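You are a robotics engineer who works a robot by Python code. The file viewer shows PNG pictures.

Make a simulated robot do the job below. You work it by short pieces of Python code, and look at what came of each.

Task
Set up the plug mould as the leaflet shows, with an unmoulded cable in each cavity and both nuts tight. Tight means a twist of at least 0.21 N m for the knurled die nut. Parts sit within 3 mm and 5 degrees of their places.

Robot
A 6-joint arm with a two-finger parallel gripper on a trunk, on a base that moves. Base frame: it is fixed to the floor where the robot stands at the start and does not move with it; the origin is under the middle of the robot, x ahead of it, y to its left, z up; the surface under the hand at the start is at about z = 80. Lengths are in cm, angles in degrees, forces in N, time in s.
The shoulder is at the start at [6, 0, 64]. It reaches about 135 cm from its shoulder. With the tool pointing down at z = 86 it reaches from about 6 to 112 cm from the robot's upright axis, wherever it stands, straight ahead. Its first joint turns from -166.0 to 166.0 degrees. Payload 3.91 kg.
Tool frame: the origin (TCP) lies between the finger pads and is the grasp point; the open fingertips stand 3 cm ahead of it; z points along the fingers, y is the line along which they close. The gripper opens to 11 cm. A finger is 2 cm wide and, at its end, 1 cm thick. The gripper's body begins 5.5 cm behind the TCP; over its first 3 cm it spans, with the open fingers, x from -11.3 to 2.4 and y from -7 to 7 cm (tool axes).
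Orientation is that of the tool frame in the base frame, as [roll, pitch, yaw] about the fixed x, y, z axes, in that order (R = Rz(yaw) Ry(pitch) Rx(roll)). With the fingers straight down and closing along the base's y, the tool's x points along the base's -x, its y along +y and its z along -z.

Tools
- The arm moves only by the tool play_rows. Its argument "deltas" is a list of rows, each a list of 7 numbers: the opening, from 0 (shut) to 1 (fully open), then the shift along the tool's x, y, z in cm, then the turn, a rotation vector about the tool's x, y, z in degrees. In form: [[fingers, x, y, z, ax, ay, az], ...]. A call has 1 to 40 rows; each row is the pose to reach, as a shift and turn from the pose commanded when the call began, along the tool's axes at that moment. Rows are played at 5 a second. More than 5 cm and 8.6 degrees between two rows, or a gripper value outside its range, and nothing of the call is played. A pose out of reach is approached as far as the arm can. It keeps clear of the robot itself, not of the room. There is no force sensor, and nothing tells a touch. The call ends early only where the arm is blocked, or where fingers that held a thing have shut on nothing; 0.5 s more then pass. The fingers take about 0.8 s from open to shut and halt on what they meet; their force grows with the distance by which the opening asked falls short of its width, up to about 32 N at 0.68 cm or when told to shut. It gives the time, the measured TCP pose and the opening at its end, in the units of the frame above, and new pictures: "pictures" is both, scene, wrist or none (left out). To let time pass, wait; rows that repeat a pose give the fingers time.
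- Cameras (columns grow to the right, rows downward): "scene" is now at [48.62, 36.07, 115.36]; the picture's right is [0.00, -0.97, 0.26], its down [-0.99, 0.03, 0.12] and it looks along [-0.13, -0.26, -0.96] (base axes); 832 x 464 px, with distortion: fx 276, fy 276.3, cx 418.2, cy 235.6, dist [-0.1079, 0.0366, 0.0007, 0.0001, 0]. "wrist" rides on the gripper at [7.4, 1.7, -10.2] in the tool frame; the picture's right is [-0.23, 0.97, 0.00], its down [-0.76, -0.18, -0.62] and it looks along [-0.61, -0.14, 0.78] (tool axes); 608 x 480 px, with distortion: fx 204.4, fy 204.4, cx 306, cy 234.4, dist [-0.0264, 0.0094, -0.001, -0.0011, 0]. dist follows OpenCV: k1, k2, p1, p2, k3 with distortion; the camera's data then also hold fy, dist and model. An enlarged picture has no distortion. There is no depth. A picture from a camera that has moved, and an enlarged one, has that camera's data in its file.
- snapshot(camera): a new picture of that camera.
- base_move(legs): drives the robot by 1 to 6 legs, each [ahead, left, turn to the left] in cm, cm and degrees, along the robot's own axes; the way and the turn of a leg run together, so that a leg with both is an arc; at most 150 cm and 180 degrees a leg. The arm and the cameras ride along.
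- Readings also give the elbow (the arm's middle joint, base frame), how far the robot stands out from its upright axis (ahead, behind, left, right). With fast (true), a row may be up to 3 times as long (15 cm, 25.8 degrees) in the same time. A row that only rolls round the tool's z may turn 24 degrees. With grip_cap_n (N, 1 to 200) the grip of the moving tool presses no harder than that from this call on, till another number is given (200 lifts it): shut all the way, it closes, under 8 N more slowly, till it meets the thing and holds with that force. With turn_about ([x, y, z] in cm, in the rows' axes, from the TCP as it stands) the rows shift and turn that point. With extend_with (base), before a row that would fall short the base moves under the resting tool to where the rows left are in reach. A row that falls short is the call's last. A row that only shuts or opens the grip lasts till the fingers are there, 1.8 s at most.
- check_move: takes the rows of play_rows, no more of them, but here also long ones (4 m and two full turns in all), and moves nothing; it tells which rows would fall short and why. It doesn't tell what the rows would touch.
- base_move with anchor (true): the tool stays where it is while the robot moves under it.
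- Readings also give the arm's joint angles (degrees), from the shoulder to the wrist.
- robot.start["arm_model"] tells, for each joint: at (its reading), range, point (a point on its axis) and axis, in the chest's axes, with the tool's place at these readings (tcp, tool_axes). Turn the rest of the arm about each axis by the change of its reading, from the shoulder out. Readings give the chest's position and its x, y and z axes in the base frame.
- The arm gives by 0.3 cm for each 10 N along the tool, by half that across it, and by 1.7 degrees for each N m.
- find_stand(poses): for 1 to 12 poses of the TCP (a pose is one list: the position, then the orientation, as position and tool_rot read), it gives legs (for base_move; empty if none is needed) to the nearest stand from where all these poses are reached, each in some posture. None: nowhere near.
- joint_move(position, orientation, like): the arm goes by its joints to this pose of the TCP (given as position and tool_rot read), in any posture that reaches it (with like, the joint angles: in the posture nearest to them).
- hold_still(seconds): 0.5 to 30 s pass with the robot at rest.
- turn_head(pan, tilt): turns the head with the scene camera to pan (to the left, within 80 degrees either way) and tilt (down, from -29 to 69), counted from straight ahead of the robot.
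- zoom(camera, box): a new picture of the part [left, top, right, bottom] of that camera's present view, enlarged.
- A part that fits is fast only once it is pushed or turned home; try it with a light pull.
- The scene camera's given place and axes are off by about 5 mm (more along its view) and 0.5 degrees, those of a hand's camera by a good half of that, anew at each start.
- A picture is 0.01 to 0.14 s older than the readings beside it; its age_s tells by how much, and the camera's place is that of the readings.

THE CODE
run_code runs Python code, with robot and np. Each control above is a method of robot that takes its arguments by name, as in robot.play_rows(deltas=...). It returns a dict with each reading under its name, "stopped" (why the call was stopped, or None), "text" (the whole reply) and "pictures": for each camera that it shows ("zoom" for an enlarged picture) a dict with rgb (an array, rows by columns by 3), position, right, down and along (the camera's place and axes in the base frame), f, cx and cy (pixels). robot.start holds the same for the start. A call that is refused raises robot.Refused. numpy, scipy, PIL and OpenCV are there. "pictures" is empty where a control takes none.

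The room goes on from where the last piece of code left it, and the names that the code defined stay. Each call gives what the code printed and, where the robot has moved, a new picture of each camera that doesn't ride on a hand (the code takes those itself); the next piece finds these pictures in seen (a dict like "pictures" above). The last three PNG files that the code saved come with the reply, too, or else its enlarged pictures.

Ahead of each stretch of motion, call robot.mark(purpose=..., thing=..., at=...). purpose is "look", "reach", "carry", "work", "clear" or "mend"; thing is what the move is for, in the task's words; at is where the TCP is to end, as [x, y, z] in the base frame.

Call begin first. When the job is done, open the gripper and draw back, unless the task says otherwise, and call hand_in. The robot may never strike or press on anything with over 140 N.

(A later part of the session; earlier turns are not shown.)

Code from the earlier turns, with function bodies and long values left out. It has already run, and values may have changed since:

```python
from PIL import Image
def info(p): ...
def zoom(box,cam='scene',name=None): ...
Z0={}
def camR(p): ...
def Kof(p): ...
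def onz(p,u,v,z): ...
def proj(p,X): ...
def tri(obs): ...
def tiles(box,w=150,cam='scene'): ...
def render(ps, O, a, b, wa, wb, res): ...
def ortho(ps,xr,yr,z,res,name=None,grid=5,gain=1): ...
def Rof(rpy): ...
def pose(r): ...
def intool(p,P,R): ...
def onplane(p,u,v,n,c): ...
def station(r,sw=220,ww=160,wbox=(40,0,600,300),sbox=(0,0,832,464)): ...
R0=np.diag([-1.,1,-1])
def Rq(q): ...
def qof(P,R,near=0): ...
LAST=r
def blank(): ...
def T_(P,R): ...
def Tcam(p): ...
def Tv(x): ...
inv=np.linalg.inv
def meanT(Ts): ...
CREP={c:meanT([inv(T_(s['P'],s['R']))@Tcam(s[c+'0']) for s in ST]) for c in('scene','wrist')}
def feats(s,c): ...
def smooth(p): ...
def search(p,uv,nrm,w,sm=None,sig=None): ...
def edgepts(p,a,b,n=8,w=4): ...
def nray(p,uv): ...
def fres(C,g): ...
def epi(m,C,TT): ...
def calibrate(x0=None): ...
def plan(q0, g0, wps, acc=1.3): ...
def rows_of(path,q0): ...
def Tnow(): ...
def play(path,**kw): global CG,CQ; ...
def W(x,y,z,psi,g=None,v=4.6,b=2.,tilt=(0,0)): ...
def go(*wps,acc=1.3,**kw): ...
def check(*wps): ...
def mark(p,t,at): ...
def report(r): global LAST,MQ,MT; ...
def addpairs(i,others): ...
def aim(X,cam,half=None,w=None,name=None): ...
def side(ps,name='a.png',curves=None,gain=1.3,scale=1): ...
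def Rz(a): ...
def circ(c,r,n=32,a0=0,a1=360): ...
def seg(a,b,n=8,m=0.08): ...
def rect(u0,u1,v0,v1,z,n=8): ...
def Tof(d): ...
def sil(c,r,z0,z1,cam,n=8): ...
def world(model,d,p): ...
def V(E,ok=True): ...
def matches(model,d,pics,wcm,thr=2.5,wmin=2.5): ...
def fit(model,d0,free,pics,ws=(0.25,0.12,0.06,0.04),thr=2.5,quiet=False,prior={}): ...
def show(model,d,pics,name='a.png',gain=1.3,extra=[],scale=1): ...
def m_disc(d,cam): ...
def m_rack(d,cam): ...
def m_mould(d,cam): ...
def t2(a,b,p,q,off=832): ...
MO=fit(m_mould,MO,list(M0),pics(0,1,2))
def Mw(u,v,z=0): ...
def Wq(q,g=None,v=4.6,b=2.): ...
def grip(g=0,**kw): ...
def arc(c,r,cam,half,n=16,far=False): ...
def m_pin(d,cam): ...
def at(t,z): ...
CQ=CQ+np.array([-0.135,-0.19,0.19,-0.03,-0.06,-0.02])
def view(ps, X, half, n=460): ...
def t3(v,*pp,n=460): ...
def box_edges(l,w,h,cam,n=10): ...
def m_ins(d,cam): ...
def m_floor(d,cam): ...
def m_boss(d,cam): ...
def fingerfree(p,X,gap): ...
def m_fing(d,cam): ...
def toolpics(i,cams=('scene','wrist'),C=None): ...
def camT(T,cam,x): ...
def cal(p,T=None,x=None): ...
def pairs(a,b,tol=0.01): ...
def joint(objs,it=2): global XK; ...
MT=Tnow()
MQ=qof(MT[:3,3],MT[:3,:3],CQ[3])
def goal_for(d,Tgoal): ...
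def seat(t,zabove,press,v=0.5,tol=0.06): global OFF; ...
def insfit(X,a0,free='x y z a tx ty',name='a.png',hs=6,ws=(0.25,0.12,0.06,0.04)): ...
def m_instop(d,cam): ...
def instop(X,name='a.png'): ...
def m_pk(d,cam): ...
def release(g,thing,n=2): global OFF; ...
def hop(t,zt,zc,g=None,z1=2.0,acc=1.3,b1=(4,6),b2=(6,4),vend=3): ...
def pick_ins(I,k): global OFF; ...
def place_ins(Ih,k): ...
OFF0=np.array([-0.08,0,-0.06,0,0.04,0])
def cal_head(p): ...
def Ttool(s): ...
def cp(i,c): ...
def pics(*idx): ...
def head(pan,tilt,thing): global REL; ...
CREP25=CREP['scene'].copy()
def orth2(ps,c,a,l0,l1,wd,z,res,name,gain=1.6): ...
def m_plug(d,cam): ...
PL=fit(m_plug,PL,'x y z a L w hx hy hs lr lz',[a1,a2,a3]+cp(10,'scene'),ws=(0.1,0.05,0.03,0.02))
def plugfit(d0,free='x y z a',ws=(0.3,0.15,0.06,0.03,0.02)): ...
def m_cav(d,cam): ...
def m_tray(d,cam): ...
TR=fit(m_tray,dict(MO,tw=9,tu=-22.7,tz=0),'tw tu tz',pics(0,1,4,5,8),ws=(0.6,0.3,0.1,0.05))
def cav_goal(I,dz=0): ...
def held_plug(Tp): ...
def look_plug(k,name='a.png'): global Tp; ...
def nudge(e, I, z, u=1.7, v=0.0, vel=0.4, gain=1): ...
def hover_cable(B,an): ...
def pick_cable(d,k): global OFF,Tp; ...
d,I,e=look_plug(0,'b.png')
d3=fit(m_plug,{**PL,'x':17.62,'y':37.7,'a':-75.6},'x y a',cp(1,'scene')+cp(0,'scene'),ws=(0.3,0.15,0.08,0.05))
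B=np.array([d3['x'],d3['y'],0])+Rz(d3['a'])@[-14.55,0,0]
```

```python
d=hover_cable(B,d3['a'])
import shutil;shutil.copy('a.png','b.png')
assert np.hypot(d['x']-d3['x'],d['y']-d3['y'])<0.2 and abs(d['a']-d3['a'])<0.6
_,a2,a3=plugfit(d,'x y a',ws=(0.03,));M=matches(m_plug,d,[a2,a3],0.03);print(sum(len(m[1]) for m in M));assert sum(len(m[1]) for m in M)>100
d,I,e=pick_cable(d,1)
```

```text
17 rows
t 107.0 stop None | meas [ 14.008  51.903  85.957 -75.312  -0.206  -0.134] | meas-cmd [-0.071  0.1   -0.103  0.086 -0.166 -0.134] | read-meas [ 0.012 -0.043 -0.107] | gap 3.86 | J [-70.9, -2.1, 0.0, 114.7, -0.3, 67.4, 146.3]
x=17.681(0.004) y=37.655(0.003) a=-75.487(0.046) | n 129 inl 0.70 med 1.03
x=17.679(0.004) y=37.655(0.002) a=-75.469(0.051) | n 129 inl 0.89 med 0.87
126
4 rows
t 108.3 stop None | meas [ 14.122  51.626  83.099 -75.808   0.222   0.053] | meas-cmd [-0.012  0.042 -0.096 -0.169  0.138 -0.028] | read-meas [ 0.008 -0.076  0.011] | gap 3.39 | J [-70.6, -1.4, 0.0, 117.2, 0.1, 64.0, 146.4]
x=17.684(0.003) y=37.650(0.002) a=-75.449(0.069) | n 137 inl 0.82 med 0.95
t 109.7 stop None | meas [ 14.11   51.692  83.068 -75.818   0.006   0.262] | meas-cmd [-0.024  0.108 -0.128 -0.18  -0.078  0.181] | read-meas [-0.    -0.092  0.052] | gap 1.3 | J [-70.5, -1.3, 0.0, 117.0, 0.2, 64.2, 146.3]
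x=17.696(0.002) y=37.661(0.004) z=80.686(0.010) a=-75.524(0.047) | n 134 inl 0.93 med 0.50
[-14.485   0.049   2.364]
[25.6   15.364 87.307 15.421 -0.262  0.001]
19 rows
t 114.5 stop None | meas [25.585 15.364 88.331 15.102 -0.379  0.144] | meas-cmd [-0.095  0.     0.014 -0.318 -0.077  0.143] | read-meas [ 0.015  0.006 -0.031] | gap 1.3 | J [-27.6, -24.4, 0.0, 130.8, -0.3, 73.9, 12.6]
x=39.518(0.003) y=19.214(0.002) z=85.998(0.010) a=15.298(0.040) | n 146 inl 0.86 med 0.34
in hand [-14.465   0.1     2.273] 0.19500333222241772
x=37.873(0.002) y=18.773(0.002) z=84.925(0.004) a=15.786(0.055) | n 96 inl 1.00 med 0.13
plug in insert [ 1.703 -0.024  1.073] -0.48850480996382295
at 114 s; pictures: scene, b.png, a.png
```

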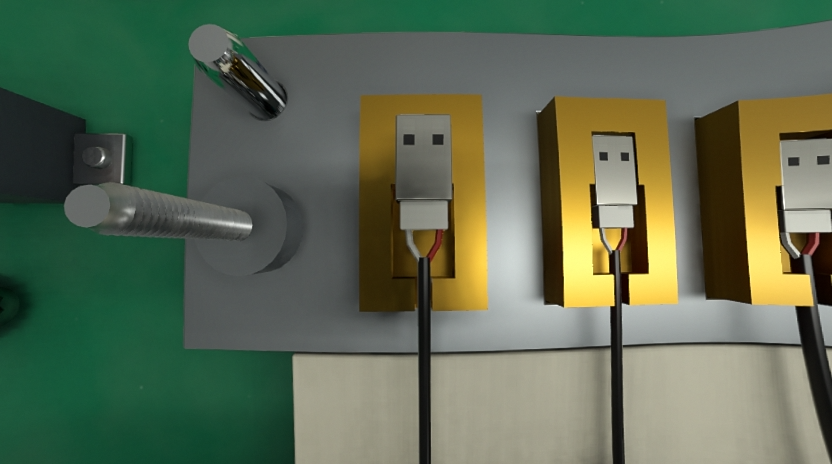

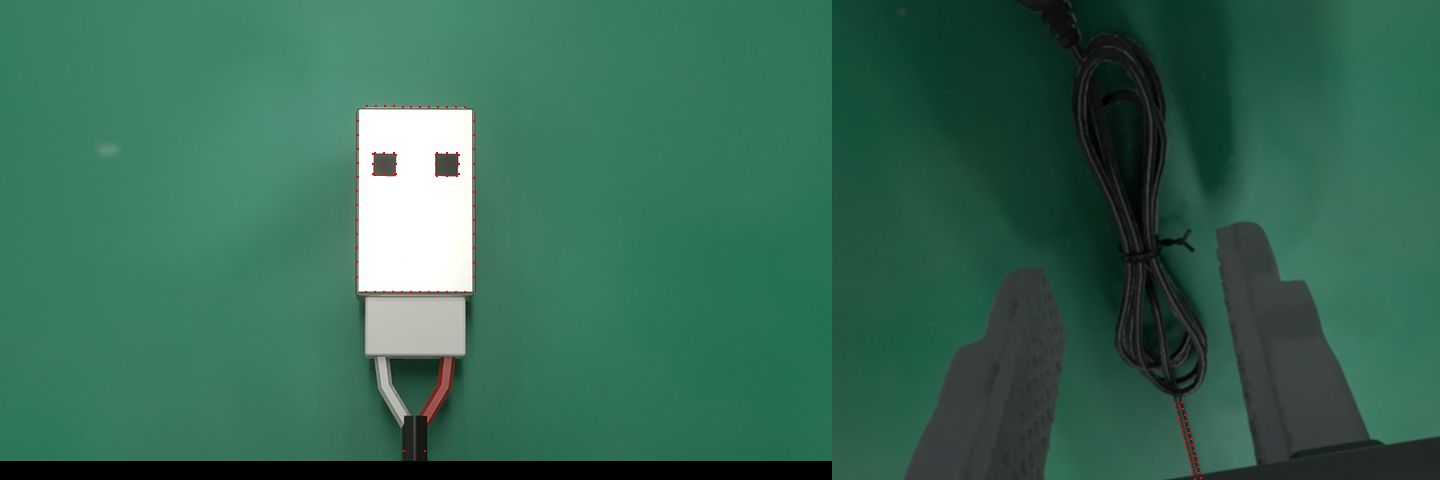

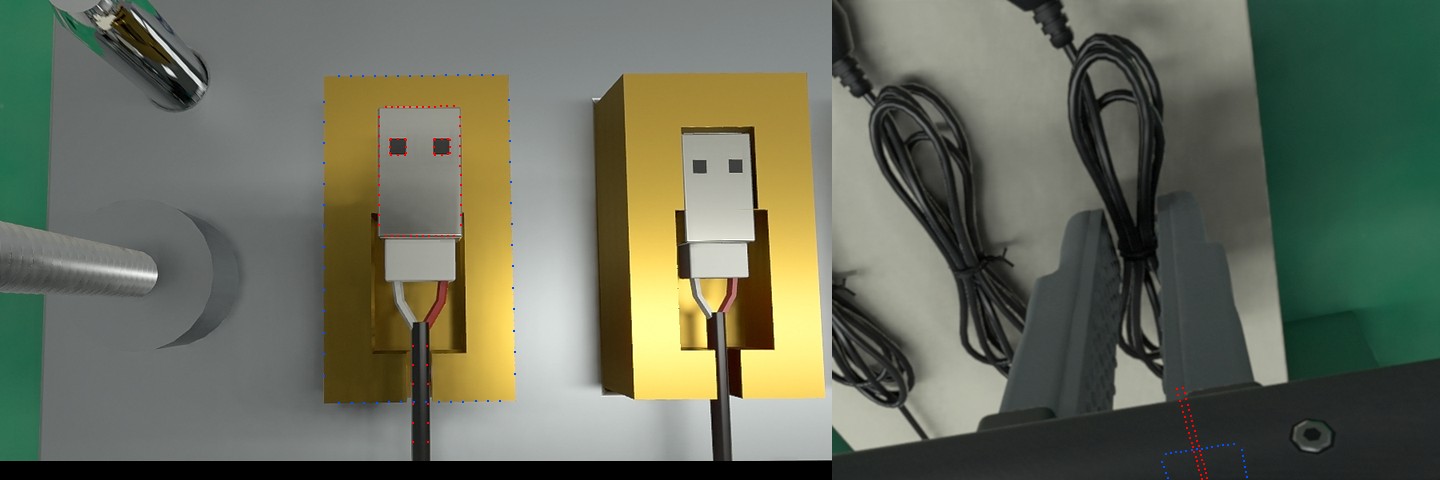

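```python
q=CQ.copy();q[3]+=0.3;q[:3]+=Rz(15.7)@[0.02,-0.076+0.02,0]
go(dict(q=at(q,q[2]-0.15),g=0,v=0.4,b=0.05),dict(q=at(q,q[2]-0.52),g=0,v=0.4),acc=0.25);d,I,e=look_plug(1,'b.png')
if abs(e[1])<0.06 and e[0]<1.82:
    nudge(e,I,0.2,u=1.74,gain=0.7);d,I,e=look_plug(1,'b.png')
    if e[2]<0.3 and abs(e[1])<0.05:
        nudge(e,I,e[2]-(MQ[2]-87.18),u=1.76,gain=0.7);d,I,e=look_plug(1,'b.png')
```

```text
3 rows
t 115.4 stop None | meas [25.669 15.345 87.703 15.614 -0.38   0.2  ] | meas-cmd [-0.046  0.03  -0.094 -0.107 -0.078  0.2  ] | read-meas [0.031 0.045 0.097] | gap 1.3 | J [-27.5, -24.2, 0.0, 131.3, -0.3, 73.2, 12.0]
x=39.560(0.004) y=19.322(0.003) z=85.365(0.011) a=15.798(0.041) | n 154 inl 0.87 med 0.55
in hand [-14.461   0.104   2.263] 0.18353284849528803
x=37.873(0.002) y=18.772(0.002) z=84.922(0.003) a=15.773(0.055) | n 96 inl 1.00 med 0.17
plug in insert [1.773 0.071 0.443] 0.025087236502434607
at 115 s; pictures: scene, b.png
```

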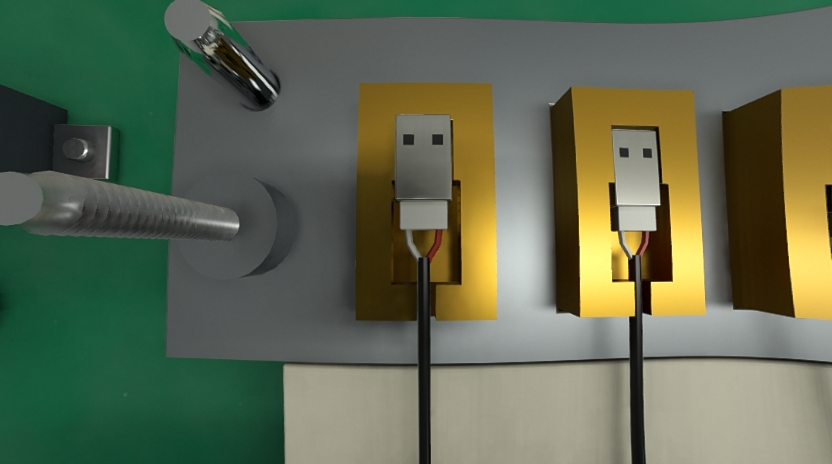

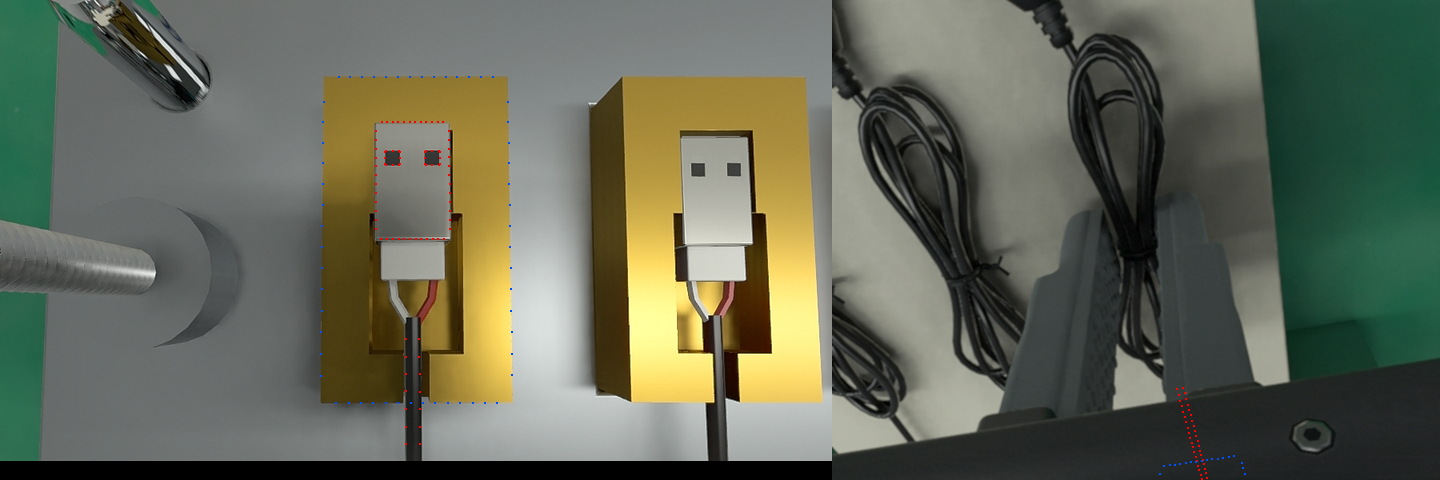

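```python
nudge(e,I,0.27,u=1.75,gain=0.9);d,I,e=look_plug(1,'b.png')
if e[2]<0.33 and abs(e[1])<0.05:
    nudge(e,I,e[2]-(MQ[2]-87.18),u=1.76,gain=0.7);d,I,e=look_plug(1,'b.png')
```

```text
2 rows
t 116.0 stop None | meas [25.678 15.23  87.602 15.596 -0.362  0.2  ] | meas-cmd [-0.035 -0.019 -0.022 -0.125 -0.06   0.2  ] | read-meas [-0.038  0.01  -0.042] | gap 1.3 | J [-27.3, -24.2, 0.0, 131.4, -0.3, 73.1, 11.8]
x=39.561(0.004) y=19.225(0.002) z=85.276(0.011) a=16.192(0.046) | n 154 inl 0.86 med 0.56
in hand [-14.458   0.127   2.252] 0.5949543169913779
x=37.869(0.002) y=18.775(0.002) z=84.927(0.003) a=15.772(0.055) | n 96 inl 1.00 med 0.17
plug in insert [ 1.751 -0.027  0.349] 0.4191334034702354
at 116 s; pictures: scene, b.png
```

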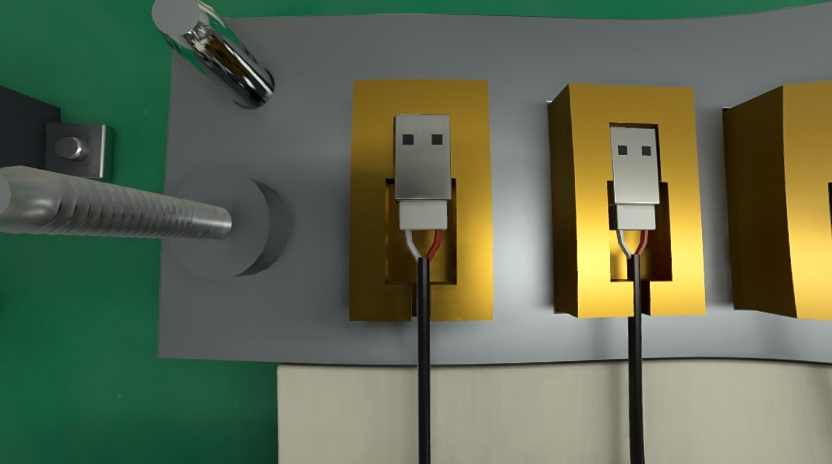

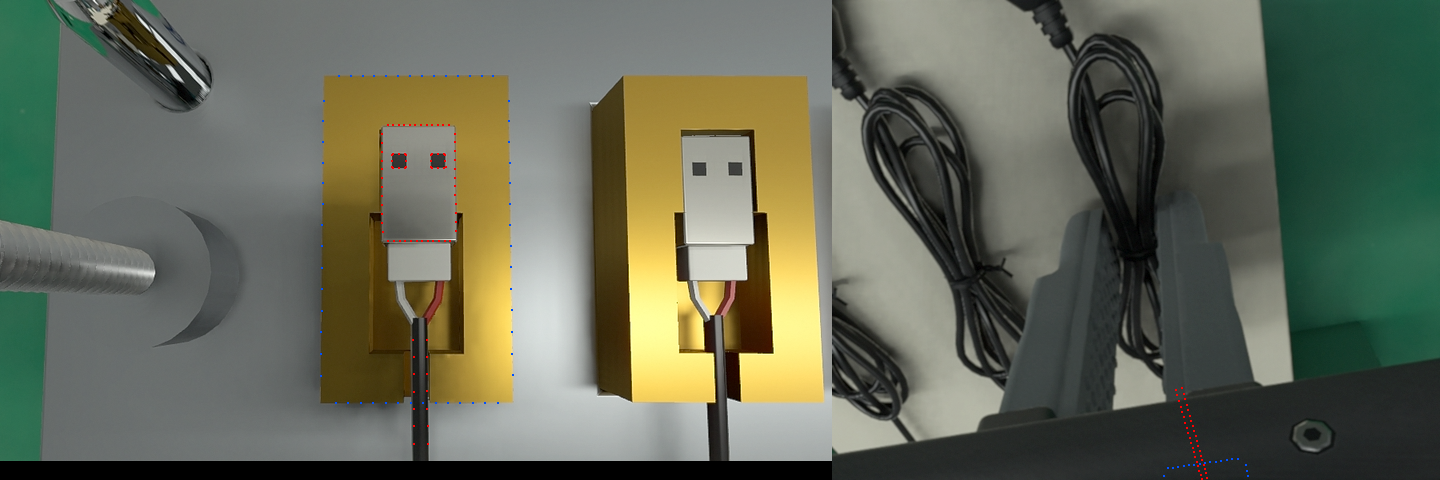

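```python
nudge(e,I,e[2]-(MQ[2]-87.17),u=1.76,gain=0.6);d,I,e=look_plug(1,'b.png')
assert e[2]<0.05
release(3.0,'unmoulded cable')
d,I,e=look_plug(1,'b.png')
v=[view(cp(4,'scene'),[54,-4,82.5],7),view(cp(4,'wrist'),[54,-4,82.5],7),view(cp(4,'wrist'),[55.5,-13,84],9),view([cal_head(Z0['top'])],[55.5,-13,84],9)]
side(v)
```

```text
3 rows
t 116.9 stop None | meas [25.702 15.352 87.301 15.464 -0.403  0.184] | meas-cmd [-0.011  0.087  0.109 -0.257 -0.101  0.183] | read-meas [-0.072 -0.092  0.059] | gap 1.3 | J [-27.5, -24.1, 0.0, 131.6, -0.3, 72.7, 12.2]
x=39.604(0.004) y=19.299(0.003) z=84.958(0.011) a=15.716(0.040) | n 158 inl 0.83 med 0.51
in hand [-14.463   0.11    2.27 ] 0.25147352919891663
x=37.877(0.002) y=18.774(0.001) z=84.934(0.003) a=15.792(0.054) | n 97 inl 1.00 med 0.11
plug in insert [1.805 0.035 0.025] -0.07572659479435018
t 117.4 stop None | meas [25.688 15.326 87.41  15.446 -0.4    0.231] | meas-cmd [-0.025  0.061  0.029 -0.274 -0.098  0.231] | read-meas [0.052 0.044 0.03 ] | gap 3.01 | J [-27.4, -24.1, 0.0, 131.5, -0.3, 72.9, 12.1]
x=39.597(0.004) y=19.288(0.003) z=84.855(0.011) a=15.719(0.042) | n 164 inl 0.87 med 0.54
in hand [-14.477   0.128   2.471] 0.2713437901610606
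x=37.872(0.002) y=18.772(0.001) z=84.935(0.003) a=15.790(0.054) | n 97 inl 0.99 med 0.11
plug in insert [ 1.801  0.027 -0.08 ] -0.07158926570553881
at 117 s; pictures: scene, b.png, a.png
```

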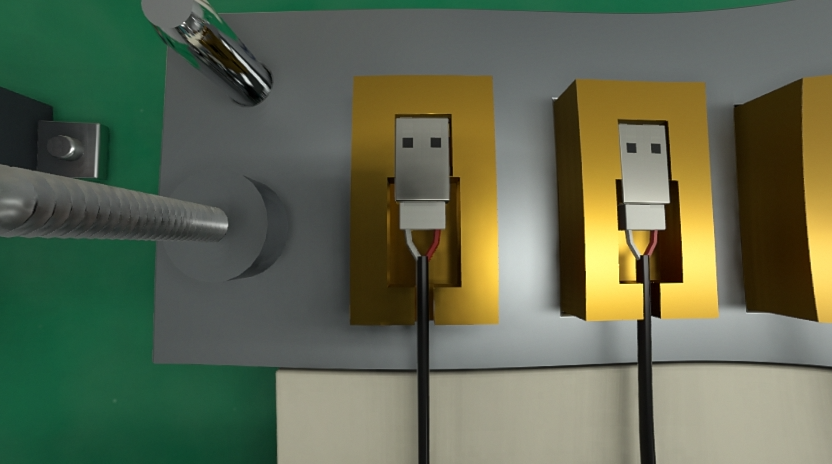

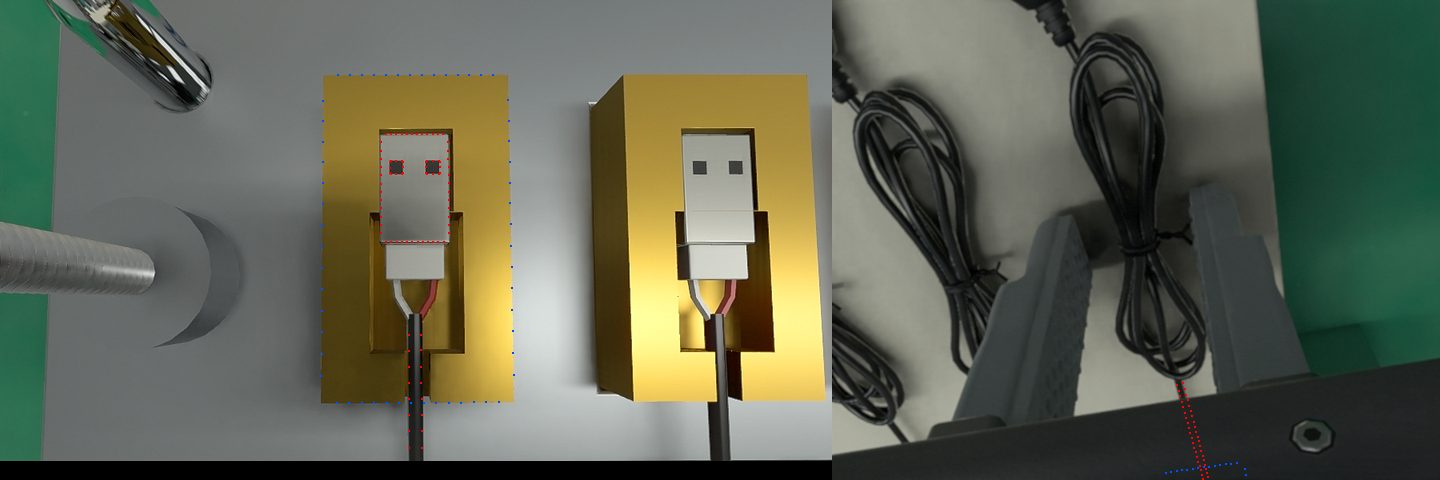

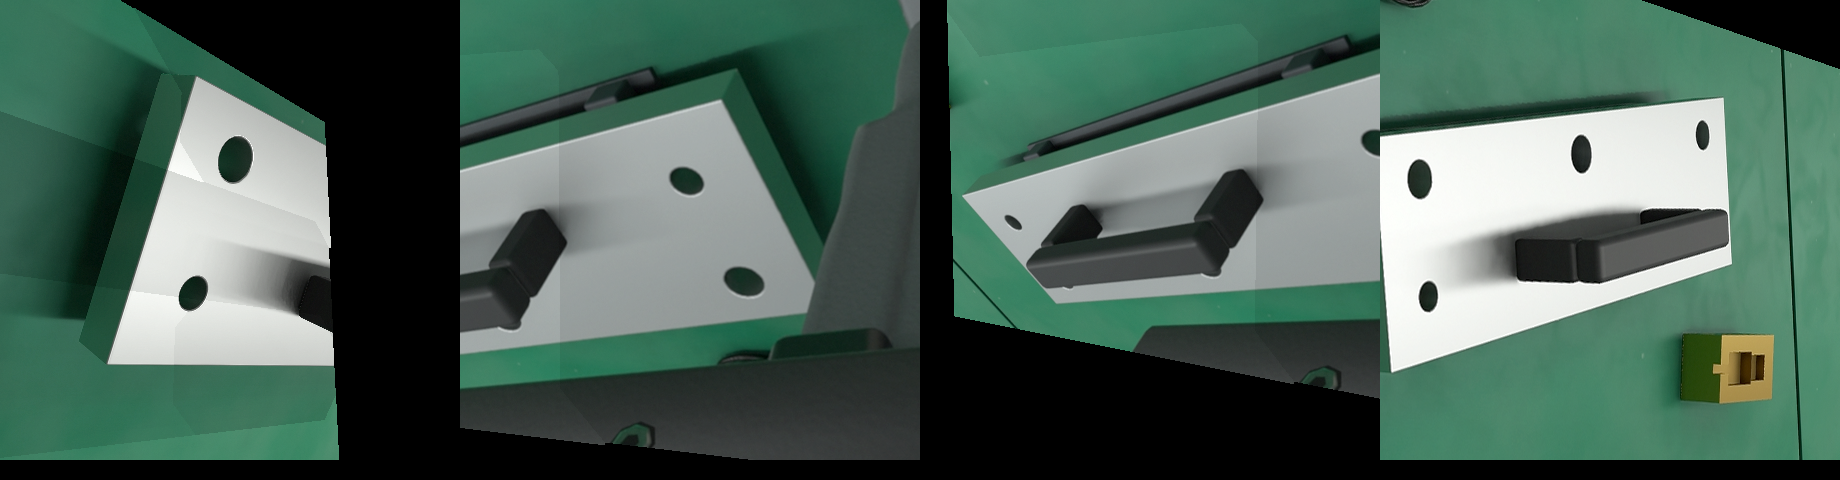

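```python
Q={k:t3(v,*pp) for k,pp in dict(ph=((235,159),(744,282),None,(1419,178)),sh=((193,293),(687,181),None,(1428,296)),nl=((107,364),(721,100),None,(1392,372)),bl=((79,341),(737,68),None,None),pr=(None,None,(1068,285),(1702,135)),nr=(None,None,(963,196),(1731,263)),fr=(None,None,(1057,303),(1723,98)),
 hl=(None,None,(1196,228),(1598,283)),hr=(None,None,(1027,262),(1728,241)),hl2=(None,None,(1219,259),(1597,241)),foot=(None,None,(1239,170),(1519,281))).items()}
dd=Q['ph'][0]-Q['pr'][0];an=np.degrees(np.arctan2(dd[1],dd[0]))-90;c=Q['ph'][0]-Rz(an)@[3.4,10,0];print(c,an)
for k,(X,e_) in Q.items(): print(k,Rz(an).T@(X-c),max(e_))
def m_plate(d,cam):
    E=[rect(d['u0'],d['u1'],-d['l'],d['l'],0,24),circ([3.4,0,0],d['br'],24)]
    for s in(-1,1): E+=[circ([3.4,s*10,0],d['hr'],24),circ([d['su'],s*10,0],d['sr'],24)]
    return np.vstack(E)
l=Rz(an).T@(Q['nl'][0]-c);l2=Rz(an).T@(Q['fr'][0]-c)
TP=dict(x=c[0],y=c[1],z=c[2],a=an,u0=l[0],u1=l2[0],l=l[1],hr=0.68,sr=0.52,br=0.72,su=-0.6)
TP=fit(m_plate,TP,list(TP),pics(0,4,9,10)+[dict(cal_head(Z0['top']),nomask=True)])
```

```text
[ 55.128 -12.999  82.893] 15.83226312895043
ph [ 3.4 10.   0. ] 0.029
sh [-0.614 10.027  0.026] 0.031
nl [-2.783 12.19   0.04 ] 0.037
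bl [-2.806 12.212 -1.533] 0.014
pr [ 3.4   -9.258  0.401] 0.03
nr [ -2.775 -12.189  -0.01 ] 0.025
fr [  4.894 -12.08    0.056] 0.034
hl [-0.941  4.682  3.34 ] 0.125
hr [-0.74  -5.187  3.5  ] 0.091
hl2 [0.549 4.565 3.283] 0.166
foot [-0.89   4.85   0.182] 0.029
x=55.083(0.002) y=-13.009(0.001) z=82.887(0.001) a=15.711(0.008) u0=-2.790(0.004) u1=4.998(0.004) l=12.175(0.001) hr=0.648(0.002) sr=0.505(0.001) br=0.701(0.005) su=-0.597(0.002) | n 1287 inl 0.74 med 1.17
at 117 s; pictures: none, as the robot has not moved
```

```python
G=(Tof(TP)@[-0.25,0,0,1])[:3];t=[G[0],G[1],87.3,105.7]
mark('reach','top plate handle',t)
r=hop(t,91.3,96,3.4,b1=(5,6),b2=(6,3.5))
s11=station(LAST,wbox=(40,0,600,290))
TP=fit(m_plate,TP,'x y z a',pics(11))
Image.fromarray(np.vstack([orth2(cp(11,c),[TP['x'],TP['y']],TP['a']+90,-14,14,5.5,86.4,40,None) for c in('scene','wrist')])).save('a.png')
```

```text
17 rows
t 121.3 stop None | meas [ 54.742 -13.083  91.399 105.655  -0.102   0.084] | meas-cmd [-0.18  -0.006  0.039 -0.045 -0.062  0.084] | read-meas [-0.042  0.043  0.061] | gap 3.31 | J [12.5, 1.5, 0.0, 104.9, -0.1, 73.5, -118.1]
station 11 25 12 29.6 s
x=55.072(0.001) y=-12.952(0.001) z=82.832(0.004) a=15.793(0.009) | n 424 inl 0.78 med 0.77
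at 121 s; pictures: scene, a.png
```

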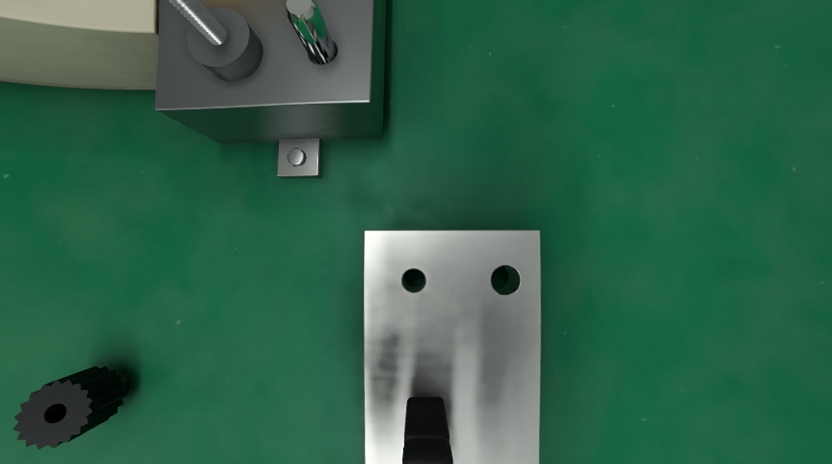

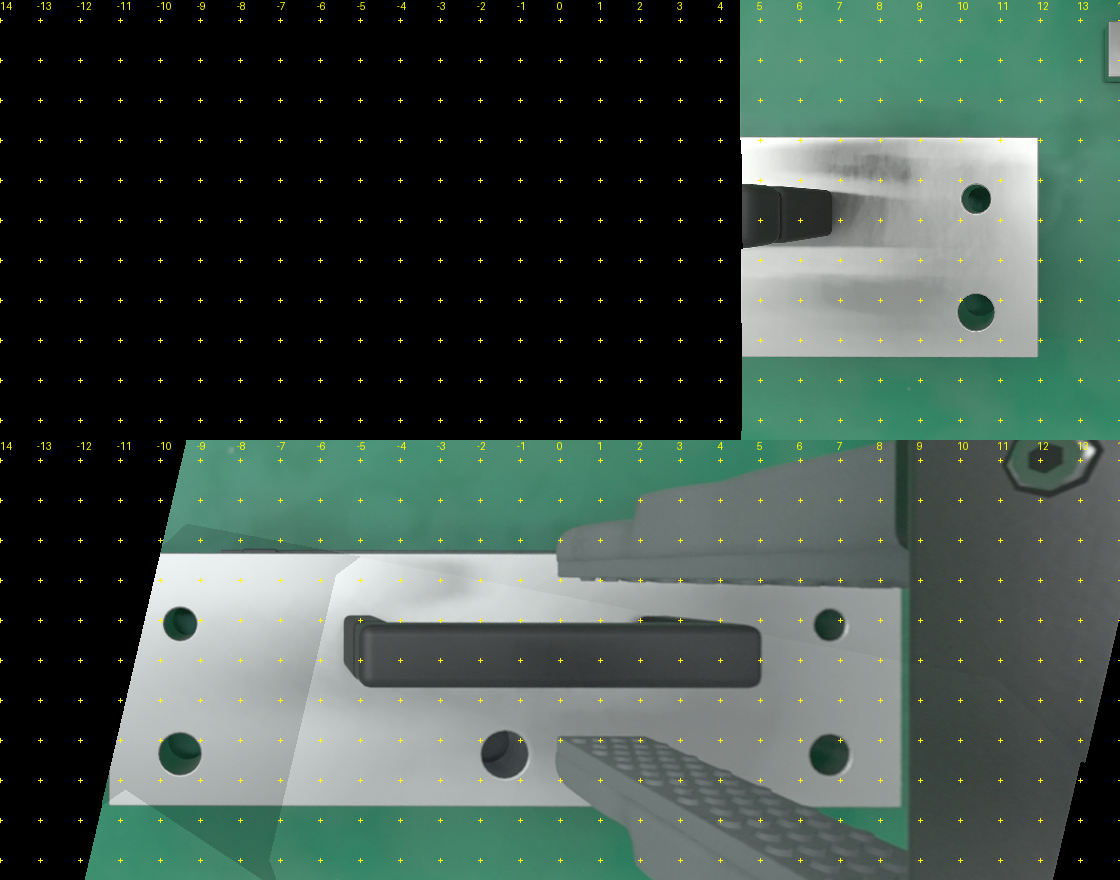

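```python
OFF=0.6*(MQ-CQ)+0.4*OFF0
G=(Tof(TP)@[-0.12,0,0,1])[:3];t=[G[0],G[1],86.8,TP['a']+90]
go(Wq(at(t,t[2]+2.8),v=1.8,b=0.5),Wq(t,2.8,v=1.4))
def platefit(d0,free='x y z a tx ty',ws=(0.3,0.15,0.06,0.04)):
    s=station(LAST,wbox=(100,0,520,270),sbox=(150,0,780,464));return fit(m_plate,d0,free,pics(s['i']),ws=ws),s
d,s=platefit(TP);assert np.hypot(d['x']-TP['x'],d['y']-TP['y'])<0.15
mark('carry','top plate',Mw(-0.12,0,6.55))
r=grip(0,grip_cap_n=200);assert 1.3<r['finger_gap']<1.8
Tpl=inv(MT)@Tof(d);print(Tpl[:3,3])
Tg=T_(Mw(0,0,2.61),Rz(15.68))@inv(Tpl);t=qof(Tg[:3,3],Tg[:3,:3],105);print(t);OFF=OFF0.copy()
r=hop(t,t[2]+3.9,97,z1=1.5,acc=0.7,b1=(8,4),b2=(5,2),vend=1.5)
def dof(T,d):
    q=qof(T[:3,3],T[:3,:3]@R0);return {**d,'x':q[0],'y':q[1],'z':q[2],'a':q[3],'tx':q[4],'ty':q[5]}
d,s=platefit(dof(MT@Tpl,TP));print((inv(MT)@Tof(d))[:3,3])
a=aim(Mw(1.4,10,5),'scene',7);b=aim(Mw(1.4,-7,6),'wrist',7)
show(m_plate,d,[a,b],extra=[(m_mould,MO)])
```

```text
5 rows
t 122.6 stop None | meas [ 55.074 -13.062  86.741 105.621  -0.057   0.261] | meas-cmd [-0.023 -0.08  -0.06  -0.199 -0.079  0.312] | read-meas [-0.094 -0.008 -0.071] | gap 2.9 | J [12.4, 2.9, 0.0, 108.2, -0.1, 68.9, -118.0]
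station 12 20 9 28.7 s
x=55.073(0.002) y=-12.950(0.002) z=82.857(0.007) a=15.834(0.012) tx=0.166(0.044) ty=0.131(0.084) | n 236 inl 0.81 med 0.57
t 123.1 stop None | meas [ 55.037 -13.059  86.746 105.64   -0.035   0.275] | meas-cmd [-0.06  -0.077 -0.055 -0.181 -0.057  0.326] | read-meas [-0.097 -0.001 -0.066] | gap 1.59 | J [12.4, 2.9, 0.0, 108.3, -0.1, 68.9, -118.0]
[-0.093 -0.084  3.889]
[ 39.2    13.634  90.409 105.485  -0.201   0.144]
16 rows
t 126.8 stop None | meas [ 39.215  13.603  94.392 105.508  -0.35    0.373] | meas-cmd [-0.065 -0.031  0.022  0.024 -0.109  0.229] | read-meas [ 0.055  0.077 -0.002] | gap 1.59 | J [-17.6, -13.2, 0.0, 116.1, -0.2, 77.4, -87.8]
station 13 20 9 29.9 s
x=39.280(0.003) y=13.715(0.002) z=90.525(0.008) a=15.626(0.015) tx=-0.271(0.055) ty=0.931(0.109) | n 256 inl 0.76 med 0.84
[-0.106 -0.123  3.865]
at 127 s; pictures: scene, a.png
```

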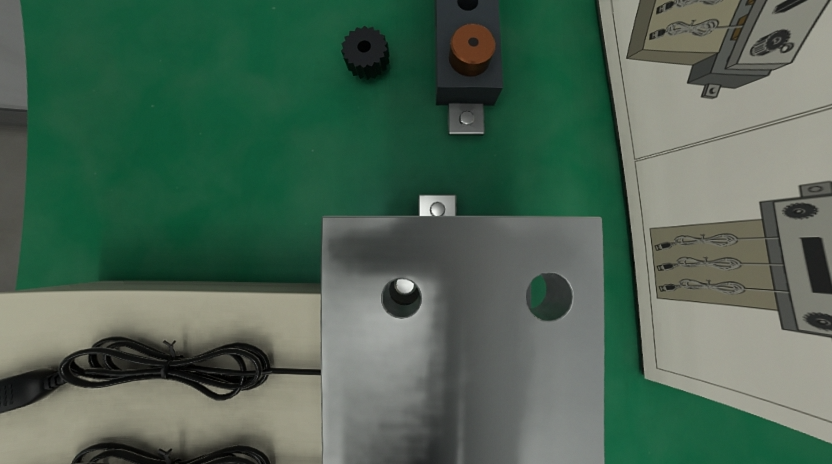

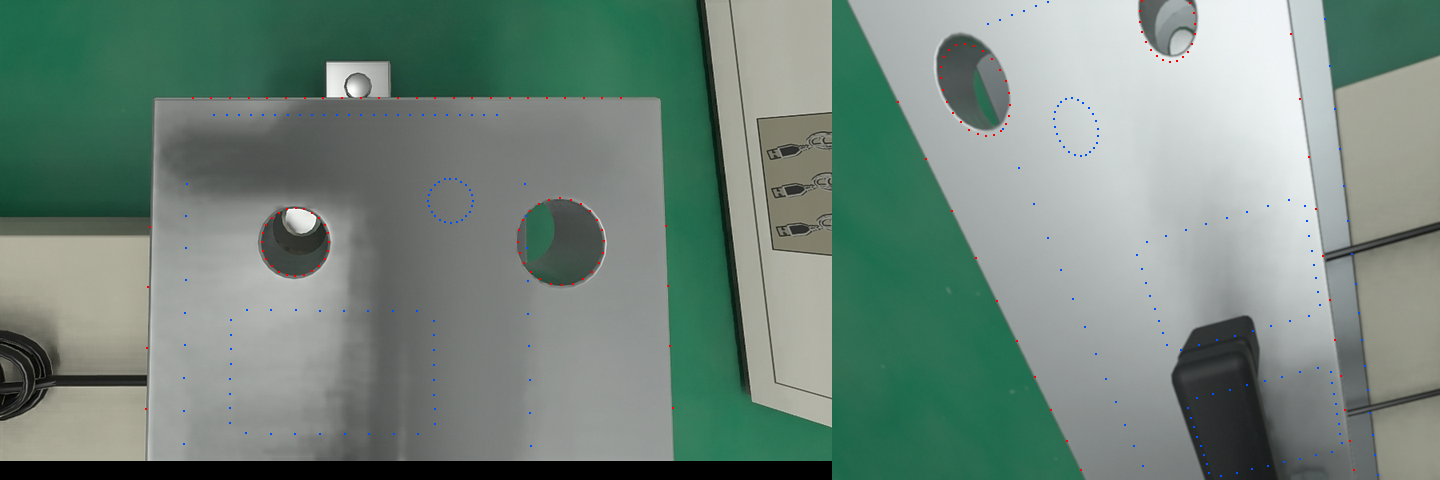

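```python
i=s['i']
dw=fit(m_plate,d,'x y z a tx ty',cp(i,'wrist'));ds=fit(m_plate,d,'x y z a tx ty',cp(i,'scene'))
for j in(11,12):
    fit(m_plate,TP,'x y z a tx ty',cp(j,'wrist'));fit(m_plate,TP,'x y z a',cp(j,'scene'))
fit(m_mould,MO,'x y a',cp(11,'scene'));fit(m_tray,TR,'x y',cp(i,'scene'));fit(m_tray,TR,'x y',cp(i,'wrist'))
a=aim(Mw(-0.6,10,5.3),'scene',2);b=aim(Mw(-0.6,-10,5.3),'wrist',2)
def m_lowholes(d,cam): return np.vstack([circ([-0.6,s*10,z],0.5,32) for s in(1,-1) for z in(0,-1.6)])
def m_tips(d,cam): return np.vstack([circ([-0.6,s*10,4.38],0.3,24) for s in(1,-1)])
show(m_lowholes,ds,[a],'a.png',extra=[(m_tips,MO)]);show(m_lowholes,dw,[b],'b.png',extra=[(m_tips,MO)])
```

```text
x=39.314(0.005) y=13.646(0.006) z=90.417(0.024) a=15.413(0.040) tx=-0.114(0.161) ty=-0.297(0.354) | n 129 inl 0.74 med 0.51
x=39.268(0.008) y=13.712(0.002) z=90.482(0.026) a=15.597(0.037) tx=0.021(0.165) ty=0.780(0.133) | n 155 inl 0.88 med 0.64
x=55.096(0.002) y=-13.015(0.004) z=82.851(0.010) a=15.746(0.017) tx=0.062(0.079) ty=0.214(0.138) | n 231 inl 0.71 med 0.72
x=55.074(0.006) y=-12.947(0.002) z=82.856(0.009) a=15.840(0.041) | n 216 inl 0.77 med 0.77
x=55.113(0.005) y=-13.001(0.008) z=82.866(0.021) a=15.625(0.058) tx=-0.156(0.182) ty=0.498(0.298) | n 114 inl 0.89 med 0.47
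x=55.072(0.007) y=-12.950(0.002) z=82.883(0.003) a=15.835(0.042) | n 153 inl 0.83 med 0.52
x=39.221(0.005) y=13.740(0.002) a=15.712(0.023) | n 133 inl 0.90 med 0.20
x=39.233(4.815) y=13.781(1.350) | n 26 inl 1.00 med 0.30
x=39.284(0.014) y=13.682(0.005) | n 37 inl 1.00 med 0.11
at 127 s; pictures: a.png, b.png
```

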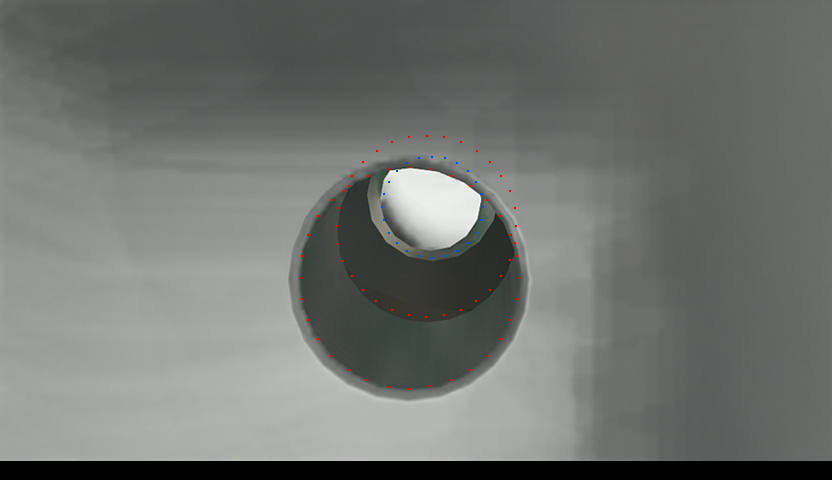

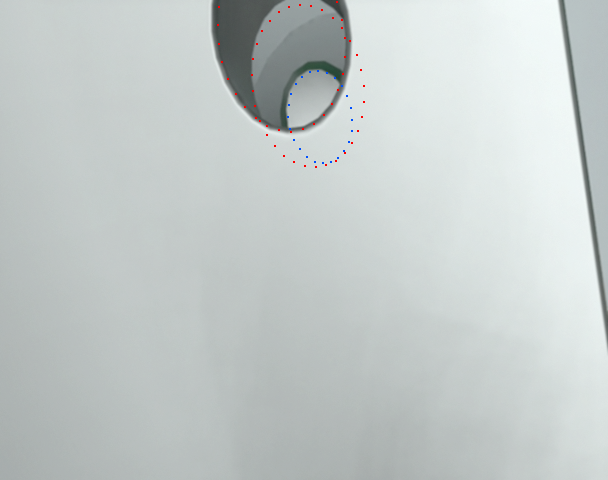

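```python
dd={**d,'x':39.272,'y':13.708,'z':90.49,'a':15.58,'tx':-0.2,'ty':0.6}
t=goal_for(dd,T_([39.228,13.738,86.52],Rz(15.7)));print(t)
OFF=MQ-CQ
go(Wq(at(t,MQ[2]-0.35),v=0.4,b=0.1),Wq(at(t,t[2]+2.6),v=0.5),acc=0.4);print(MQ-at(t,t[2]+2.6))
assert abs(MQ[2]-t[2]-2.6)<0.2
go(Wq(at(t,t[2]+0.7),v=0.5),acc=0.4);print(MQ-at(t,t[2]+0.7))
assert abs(MQ[2]-t[2]-0.7)<0.25
go(Wq(at(t,t[2]-0.45),v=0.35),acc=0.4);print(MQ-t)
d,s=platefit(dof(MT@Tpl,TP));print((inv(MT)@Tof(d))[:3,3])
a=aim(Mw(-1,9,2.6),'scene',8);b=aim(Mw(-2,-5,2),'wrist',7)
show(m_plate,d,[a,b])
```

```text
[ 39.13   13.619  90.42  105.627  -0.149  -0.227]
5 rows
t 128.2 stop None | meas [ 39.119  13.648  92.933 105.5    -0.122  -0.469] | meas-cmd [-0.077 -0.003 -0.065 -0.103 -0.081 -0.013] | read-meas [-0.039  0.012  0.077] | gap 1.59 | J [-17.7, -13.4, 0.0, 117.8, -0.3, 75.1, -87.7]
[-0.012  0.028 -0.088 -0.127  0.028 -0.242]
6 rows
t 129.8 stop None | meas [ 39.242  13.635  91.022 105.595  -0.091  -0.388] | meas-cmd [ 0.046 -0.016 -0.076 -0.008 -0.05   0.068] | read-meas [-0.022  0.025 -0.002] | gap 1.59 | J [-17.6, -12.9, 0.0, 119.4, -0.2, 73.0, -87.9]
[ 0.112  0.016 -0.098 -0.032  0.058 -0.161]
5 rows
t 130.9 stop None | meas [ 39.18   13.65   90.37  105.501  -0.093  -0.337] | meas-cmd [-0.015 -0.001  0.422 -0.102 -0.053  0.12 ] | read-meas [-0.09  0.04  0.05] | gap 1.59 | J [-17.7, -12.7, 0.0, 120.0, -0.2, 72.3, -87.8]
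[ 0.05   0.03  -0.05  -0.126  0.056 -0.109]
station 14 20 9 23.0 s
x=39.289(0.002) y=13.794(0.002) z=86.505(0.008) a=15.501(0.014) tx=-0.100(0.051) ty=0.713(0.103) | n 262 inl 0.73 med 1.03
[-0.122 -0.123  3.865]
at 131 s; pictures: scene, a.png
```

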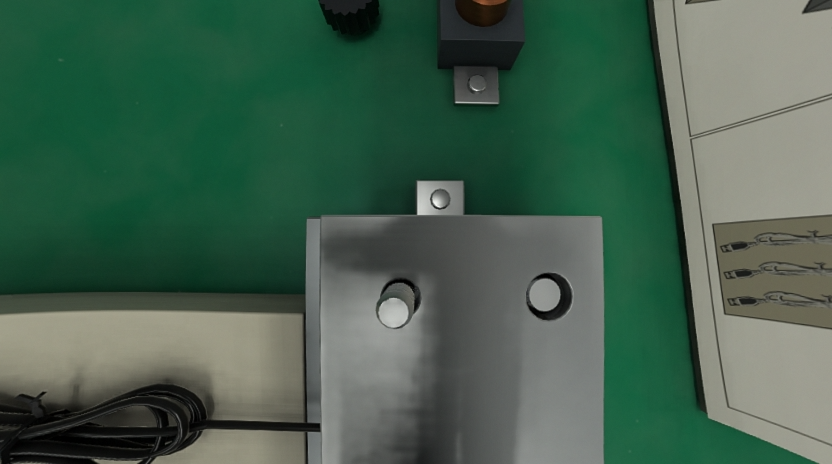

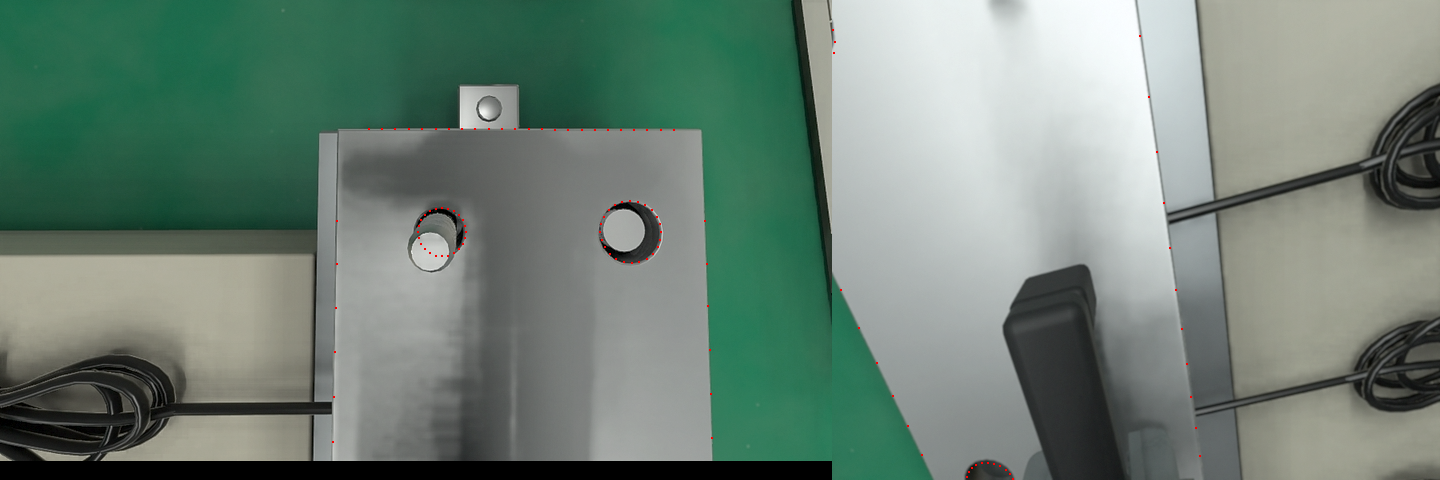

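```python
TPS=dict(d)
release(3.6,'top plate')
head(0,25,'orange bush')
print(CREP['scene']-CREP25)
BU=fit(m_disc,dict(x=35.91,y=36.67,z=83.5,r=0.28),'x y z r',pics(2,3,5),ws=(0.15,0.08,0.04))
t=[BU['x'],BU['y'],85.4,15.7]
mark('reach','orange bush',t)
r=hop(t,88.3,96.5,3.8,z1=3.2,b1=(3,6),b2=(6,5))
def m_bush(d,cam): return np.vstack([circ([0,0,0],d['r'],24),arc([0,0,0],d['R1'],cam,80,24),arc([0,0,-d['ch']],d['R'],cam,70,24),sil([0,0],d['R'],-0.2,-1.2,cam,6),arc([0,0,-d['h']],d['R'],cam,70,24)])
X=np.array([BU['x'],BU['y'],BU['z']-0.5]);a=aim(X,'scene',5);b=aim(X,'wrist',4)
BU=fit(m_disc,BU,'x y z r',[a,b],ws=(0.15,0.08,0.04))
BU=fit(m_bush,dict(BU,R1=1.2,R=1.3,ch=0.1,h=1.4),'x y z r R1 R ch h',[a,b],ws=(0.08,0.04,0.03))
show(m_bush,BU,[a,b])
```

```text
t 131.5 stop None | meas [ 39.259  13.776  90.361 105.507  -0.15   -0.152] | meas-cmd [ 0.063  0.126 -0.089 -0.097 -0.11   0.304] | read-meas [ 0.001 -0.036 -0.061] | gap 3.58 | J [-17.8, -12.5, 0.0, 119.8, -0.2, 72.5, -87.6]
wrist cam moved [-0.02 -0.01  0.  ] [0.001 0.    0.   ] [0.0, 24.9]
t 132.8 stop None | meas [ 39.259  13.776  90.361 105.507  -0.15   -0.152] | meas-cmd [ 0.063  0.126 -0.089 -0.097 -0.11   0.304] | read-meas [-0.009 -0.036 -0.061] | gap 3.58 | J [-17.8, -12.6, 0.0, 119.9, -0.2, 72.4, -87.6]
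[[ 0.     0.    -0.     0.   ]
 [ 0.     0.001 -0.001  0.012]
 [-0.002  0.     0.     0.002]
 [ 0.     0.     0.     0.   ]]
x=35.914(0.001) y=36.668(0.001) z=83.449(0.001) r=0.295(0.001) | n 334 inl 1.00 med 0.34
17 rows
t 137.2 stop None | meas [35.866 36.783 88.384 15.587 -0.123  0.362] | meas-cmd [-0.128  0.115  0.024 -0.113 -0.083  0.362] | read-meas [ 0.124  0.087 -0.034] | gap 3.58 | J [-42.6, -3.3, 0.0, 113.3, 0.0, 70.2, 27.1]
x=35.915(0.002) y=36.665(0.002) z=83.454(0.003) r=0.295(0.002) | n 68 inl 1.00 med 0.22
x=35.915(0.001) y=36.666(0.001) z=83.451(0.004) r=0.295(0.002) R1=1.199(0.002) R=1.296(0.002) ch=0.126(0.008) h=1.315(0.008) | n 219 inl 0.99 med 0.34
at 137 s; pictures: scene, a.png
```

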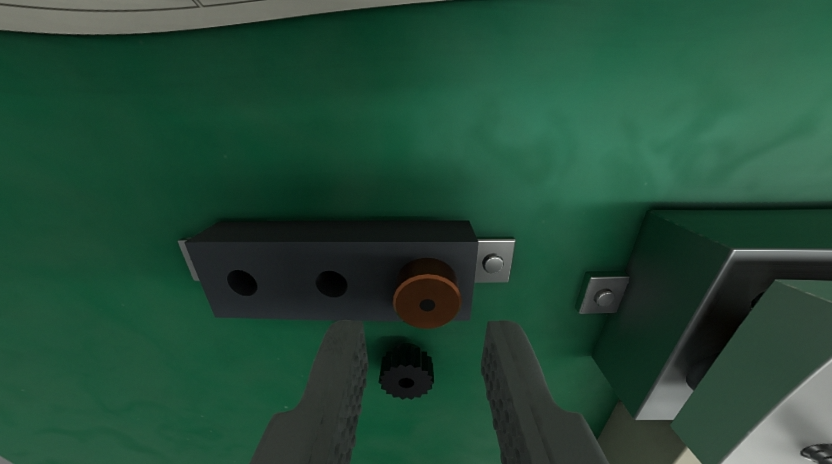

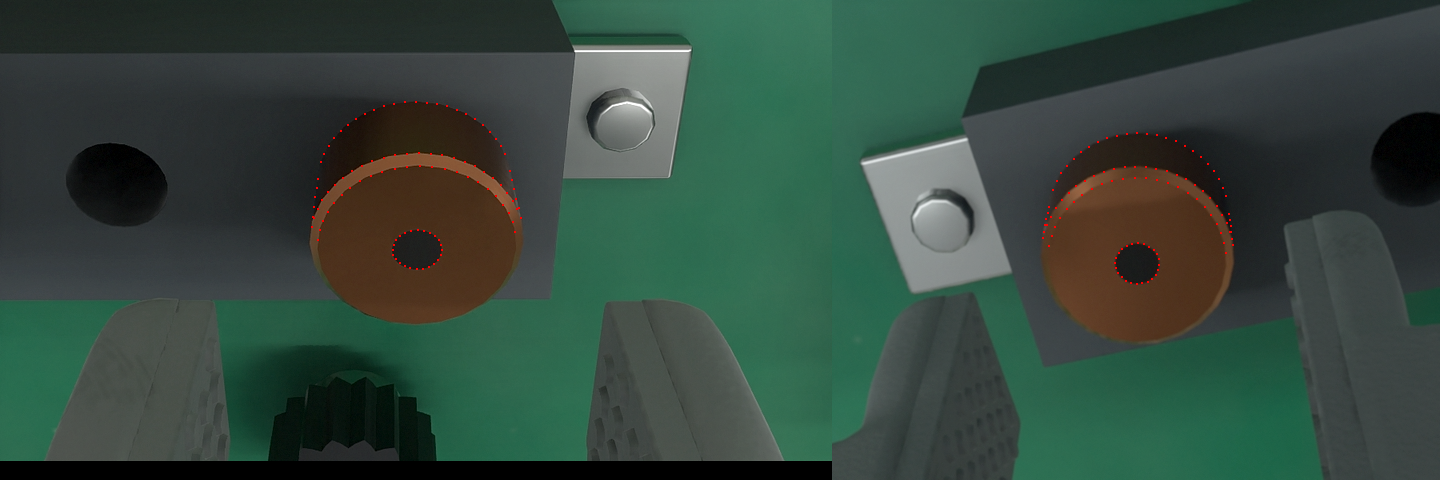

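```python
s15=station(LAST,wbox=(100,0,520,270),sbox=(200,200,832,464))
OFF=0.6*(MQ-CQ)+0.4*OFF0
t=[BU['x'],BU['y'],85.42,15.7]
go(Wq(at(t,t[2]+1.8),v=1.5,b=0.5),Wq(t,v=1.2))
X=np.array([BU['x'],BU['y'],BU['z']-0.5]);a=aim(X,'scene',5);b=aim(X,'wrist',4)
d=fit(m_bush,BU,'x y z',[a,b],ws=(0.15,0.08,0.04));e=inv(MT)@[d['x'],d['y'],d['z'],1];print(e);assert abs(e[0])<0.25 and abs(e[1])<0.25
H=(Tof(dict(TPS,tx=0,ty=0))@[3.4,0,0,1])[:3]
mark('carry','orange bush',H+[0,0,3.3])
r=grip(0,grip_cap_n=25);assert 2.3<r['finger_gap']<2.7
OFF=OFF0.copy()
hop([H[0],H[1],0,15.7],92.1,96,z1=2.3,acc=1.0,b1=(6,5),b2=(5,2.5),vend=2)
X=(MT@[e[0],0,e[2],1])[:3];a=aim(H+[0,0,1.6],'scene',5.5);b=aim(H+[0,0,1.6],'wrist',4)
d=fit(m_bush,dict(BU,x=X[0],y=X[1],z=X[2]),'x y z tx ty',[a,b],ws=(0.12,0.06,0.04))
h=fit(m_disc,dict(x=H[0],y=H[1],z=H[2],r=0.7),'x y z r',[a,b],ws=(0.12,0.06,0.04));print(H)
show(m_bush,d,[a,b],extra=[(m_disc,h)])
```

```text
station 15 12 9 15.0 s
4 rows
t 138.5 stop None | meas [35.842 36.588 85.372 15.589 -0.045 -0.067] | meas-cmd [-0.182 -0.009 -0.057 -0.179 -0.079  0.15 ] | read-meas [-0.002  0.112 -0.002] | gap 3.58 | J [-42.6, -2.7, 0.0, 115.9, -0.2, 66.6, 27.1]
x=35.923(0.001) y=36.660(0.001) z=83.439(0.002) | n 218 inl 0.99 med 0.44
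[-0.095  0.05   1.934  1.   ]
t 139.5 stop None | meas [35.854 36.573 85.371 15.598 -0.109  0.075] | meas-cmd [-0.171 -0.024 -0.058 -0.17  -0.143  0.292] | read-meas [ 0.006  0.107 -0.001] | gap 2.5 | J [-42.6, -2.6, 0.0, 115.9, -0.2, 66.8, 27.1]
13 rows
t 142.7 stop None | meas [42.581 14.526 92.165 15.635  0.008  0.145] | meas-cmd [-0.064 -0.177  0.005 -0.065  0.048  0.145] | read-meas [ 0.069  0.054 -0.045] | gap 2.5 | J [-17.4, -9.4, 0.0, 115.2, -0.1, 74.3, 1.8]
x=42.658(0.001) y=14.563(0.002) z=90.300(0.002) tx=-0.281(0.170) ty=0.287(0.145) | n 186 inl 0.97 med 0.45
x=42.543(0.003) y=14.630(0.003) z=86.489(0.006) r=0.730(0.002) | n 57 inl 0.89 med 0.38
[42.565 14.702 86.505]
at 143 s; pictures: scene, a.png
```

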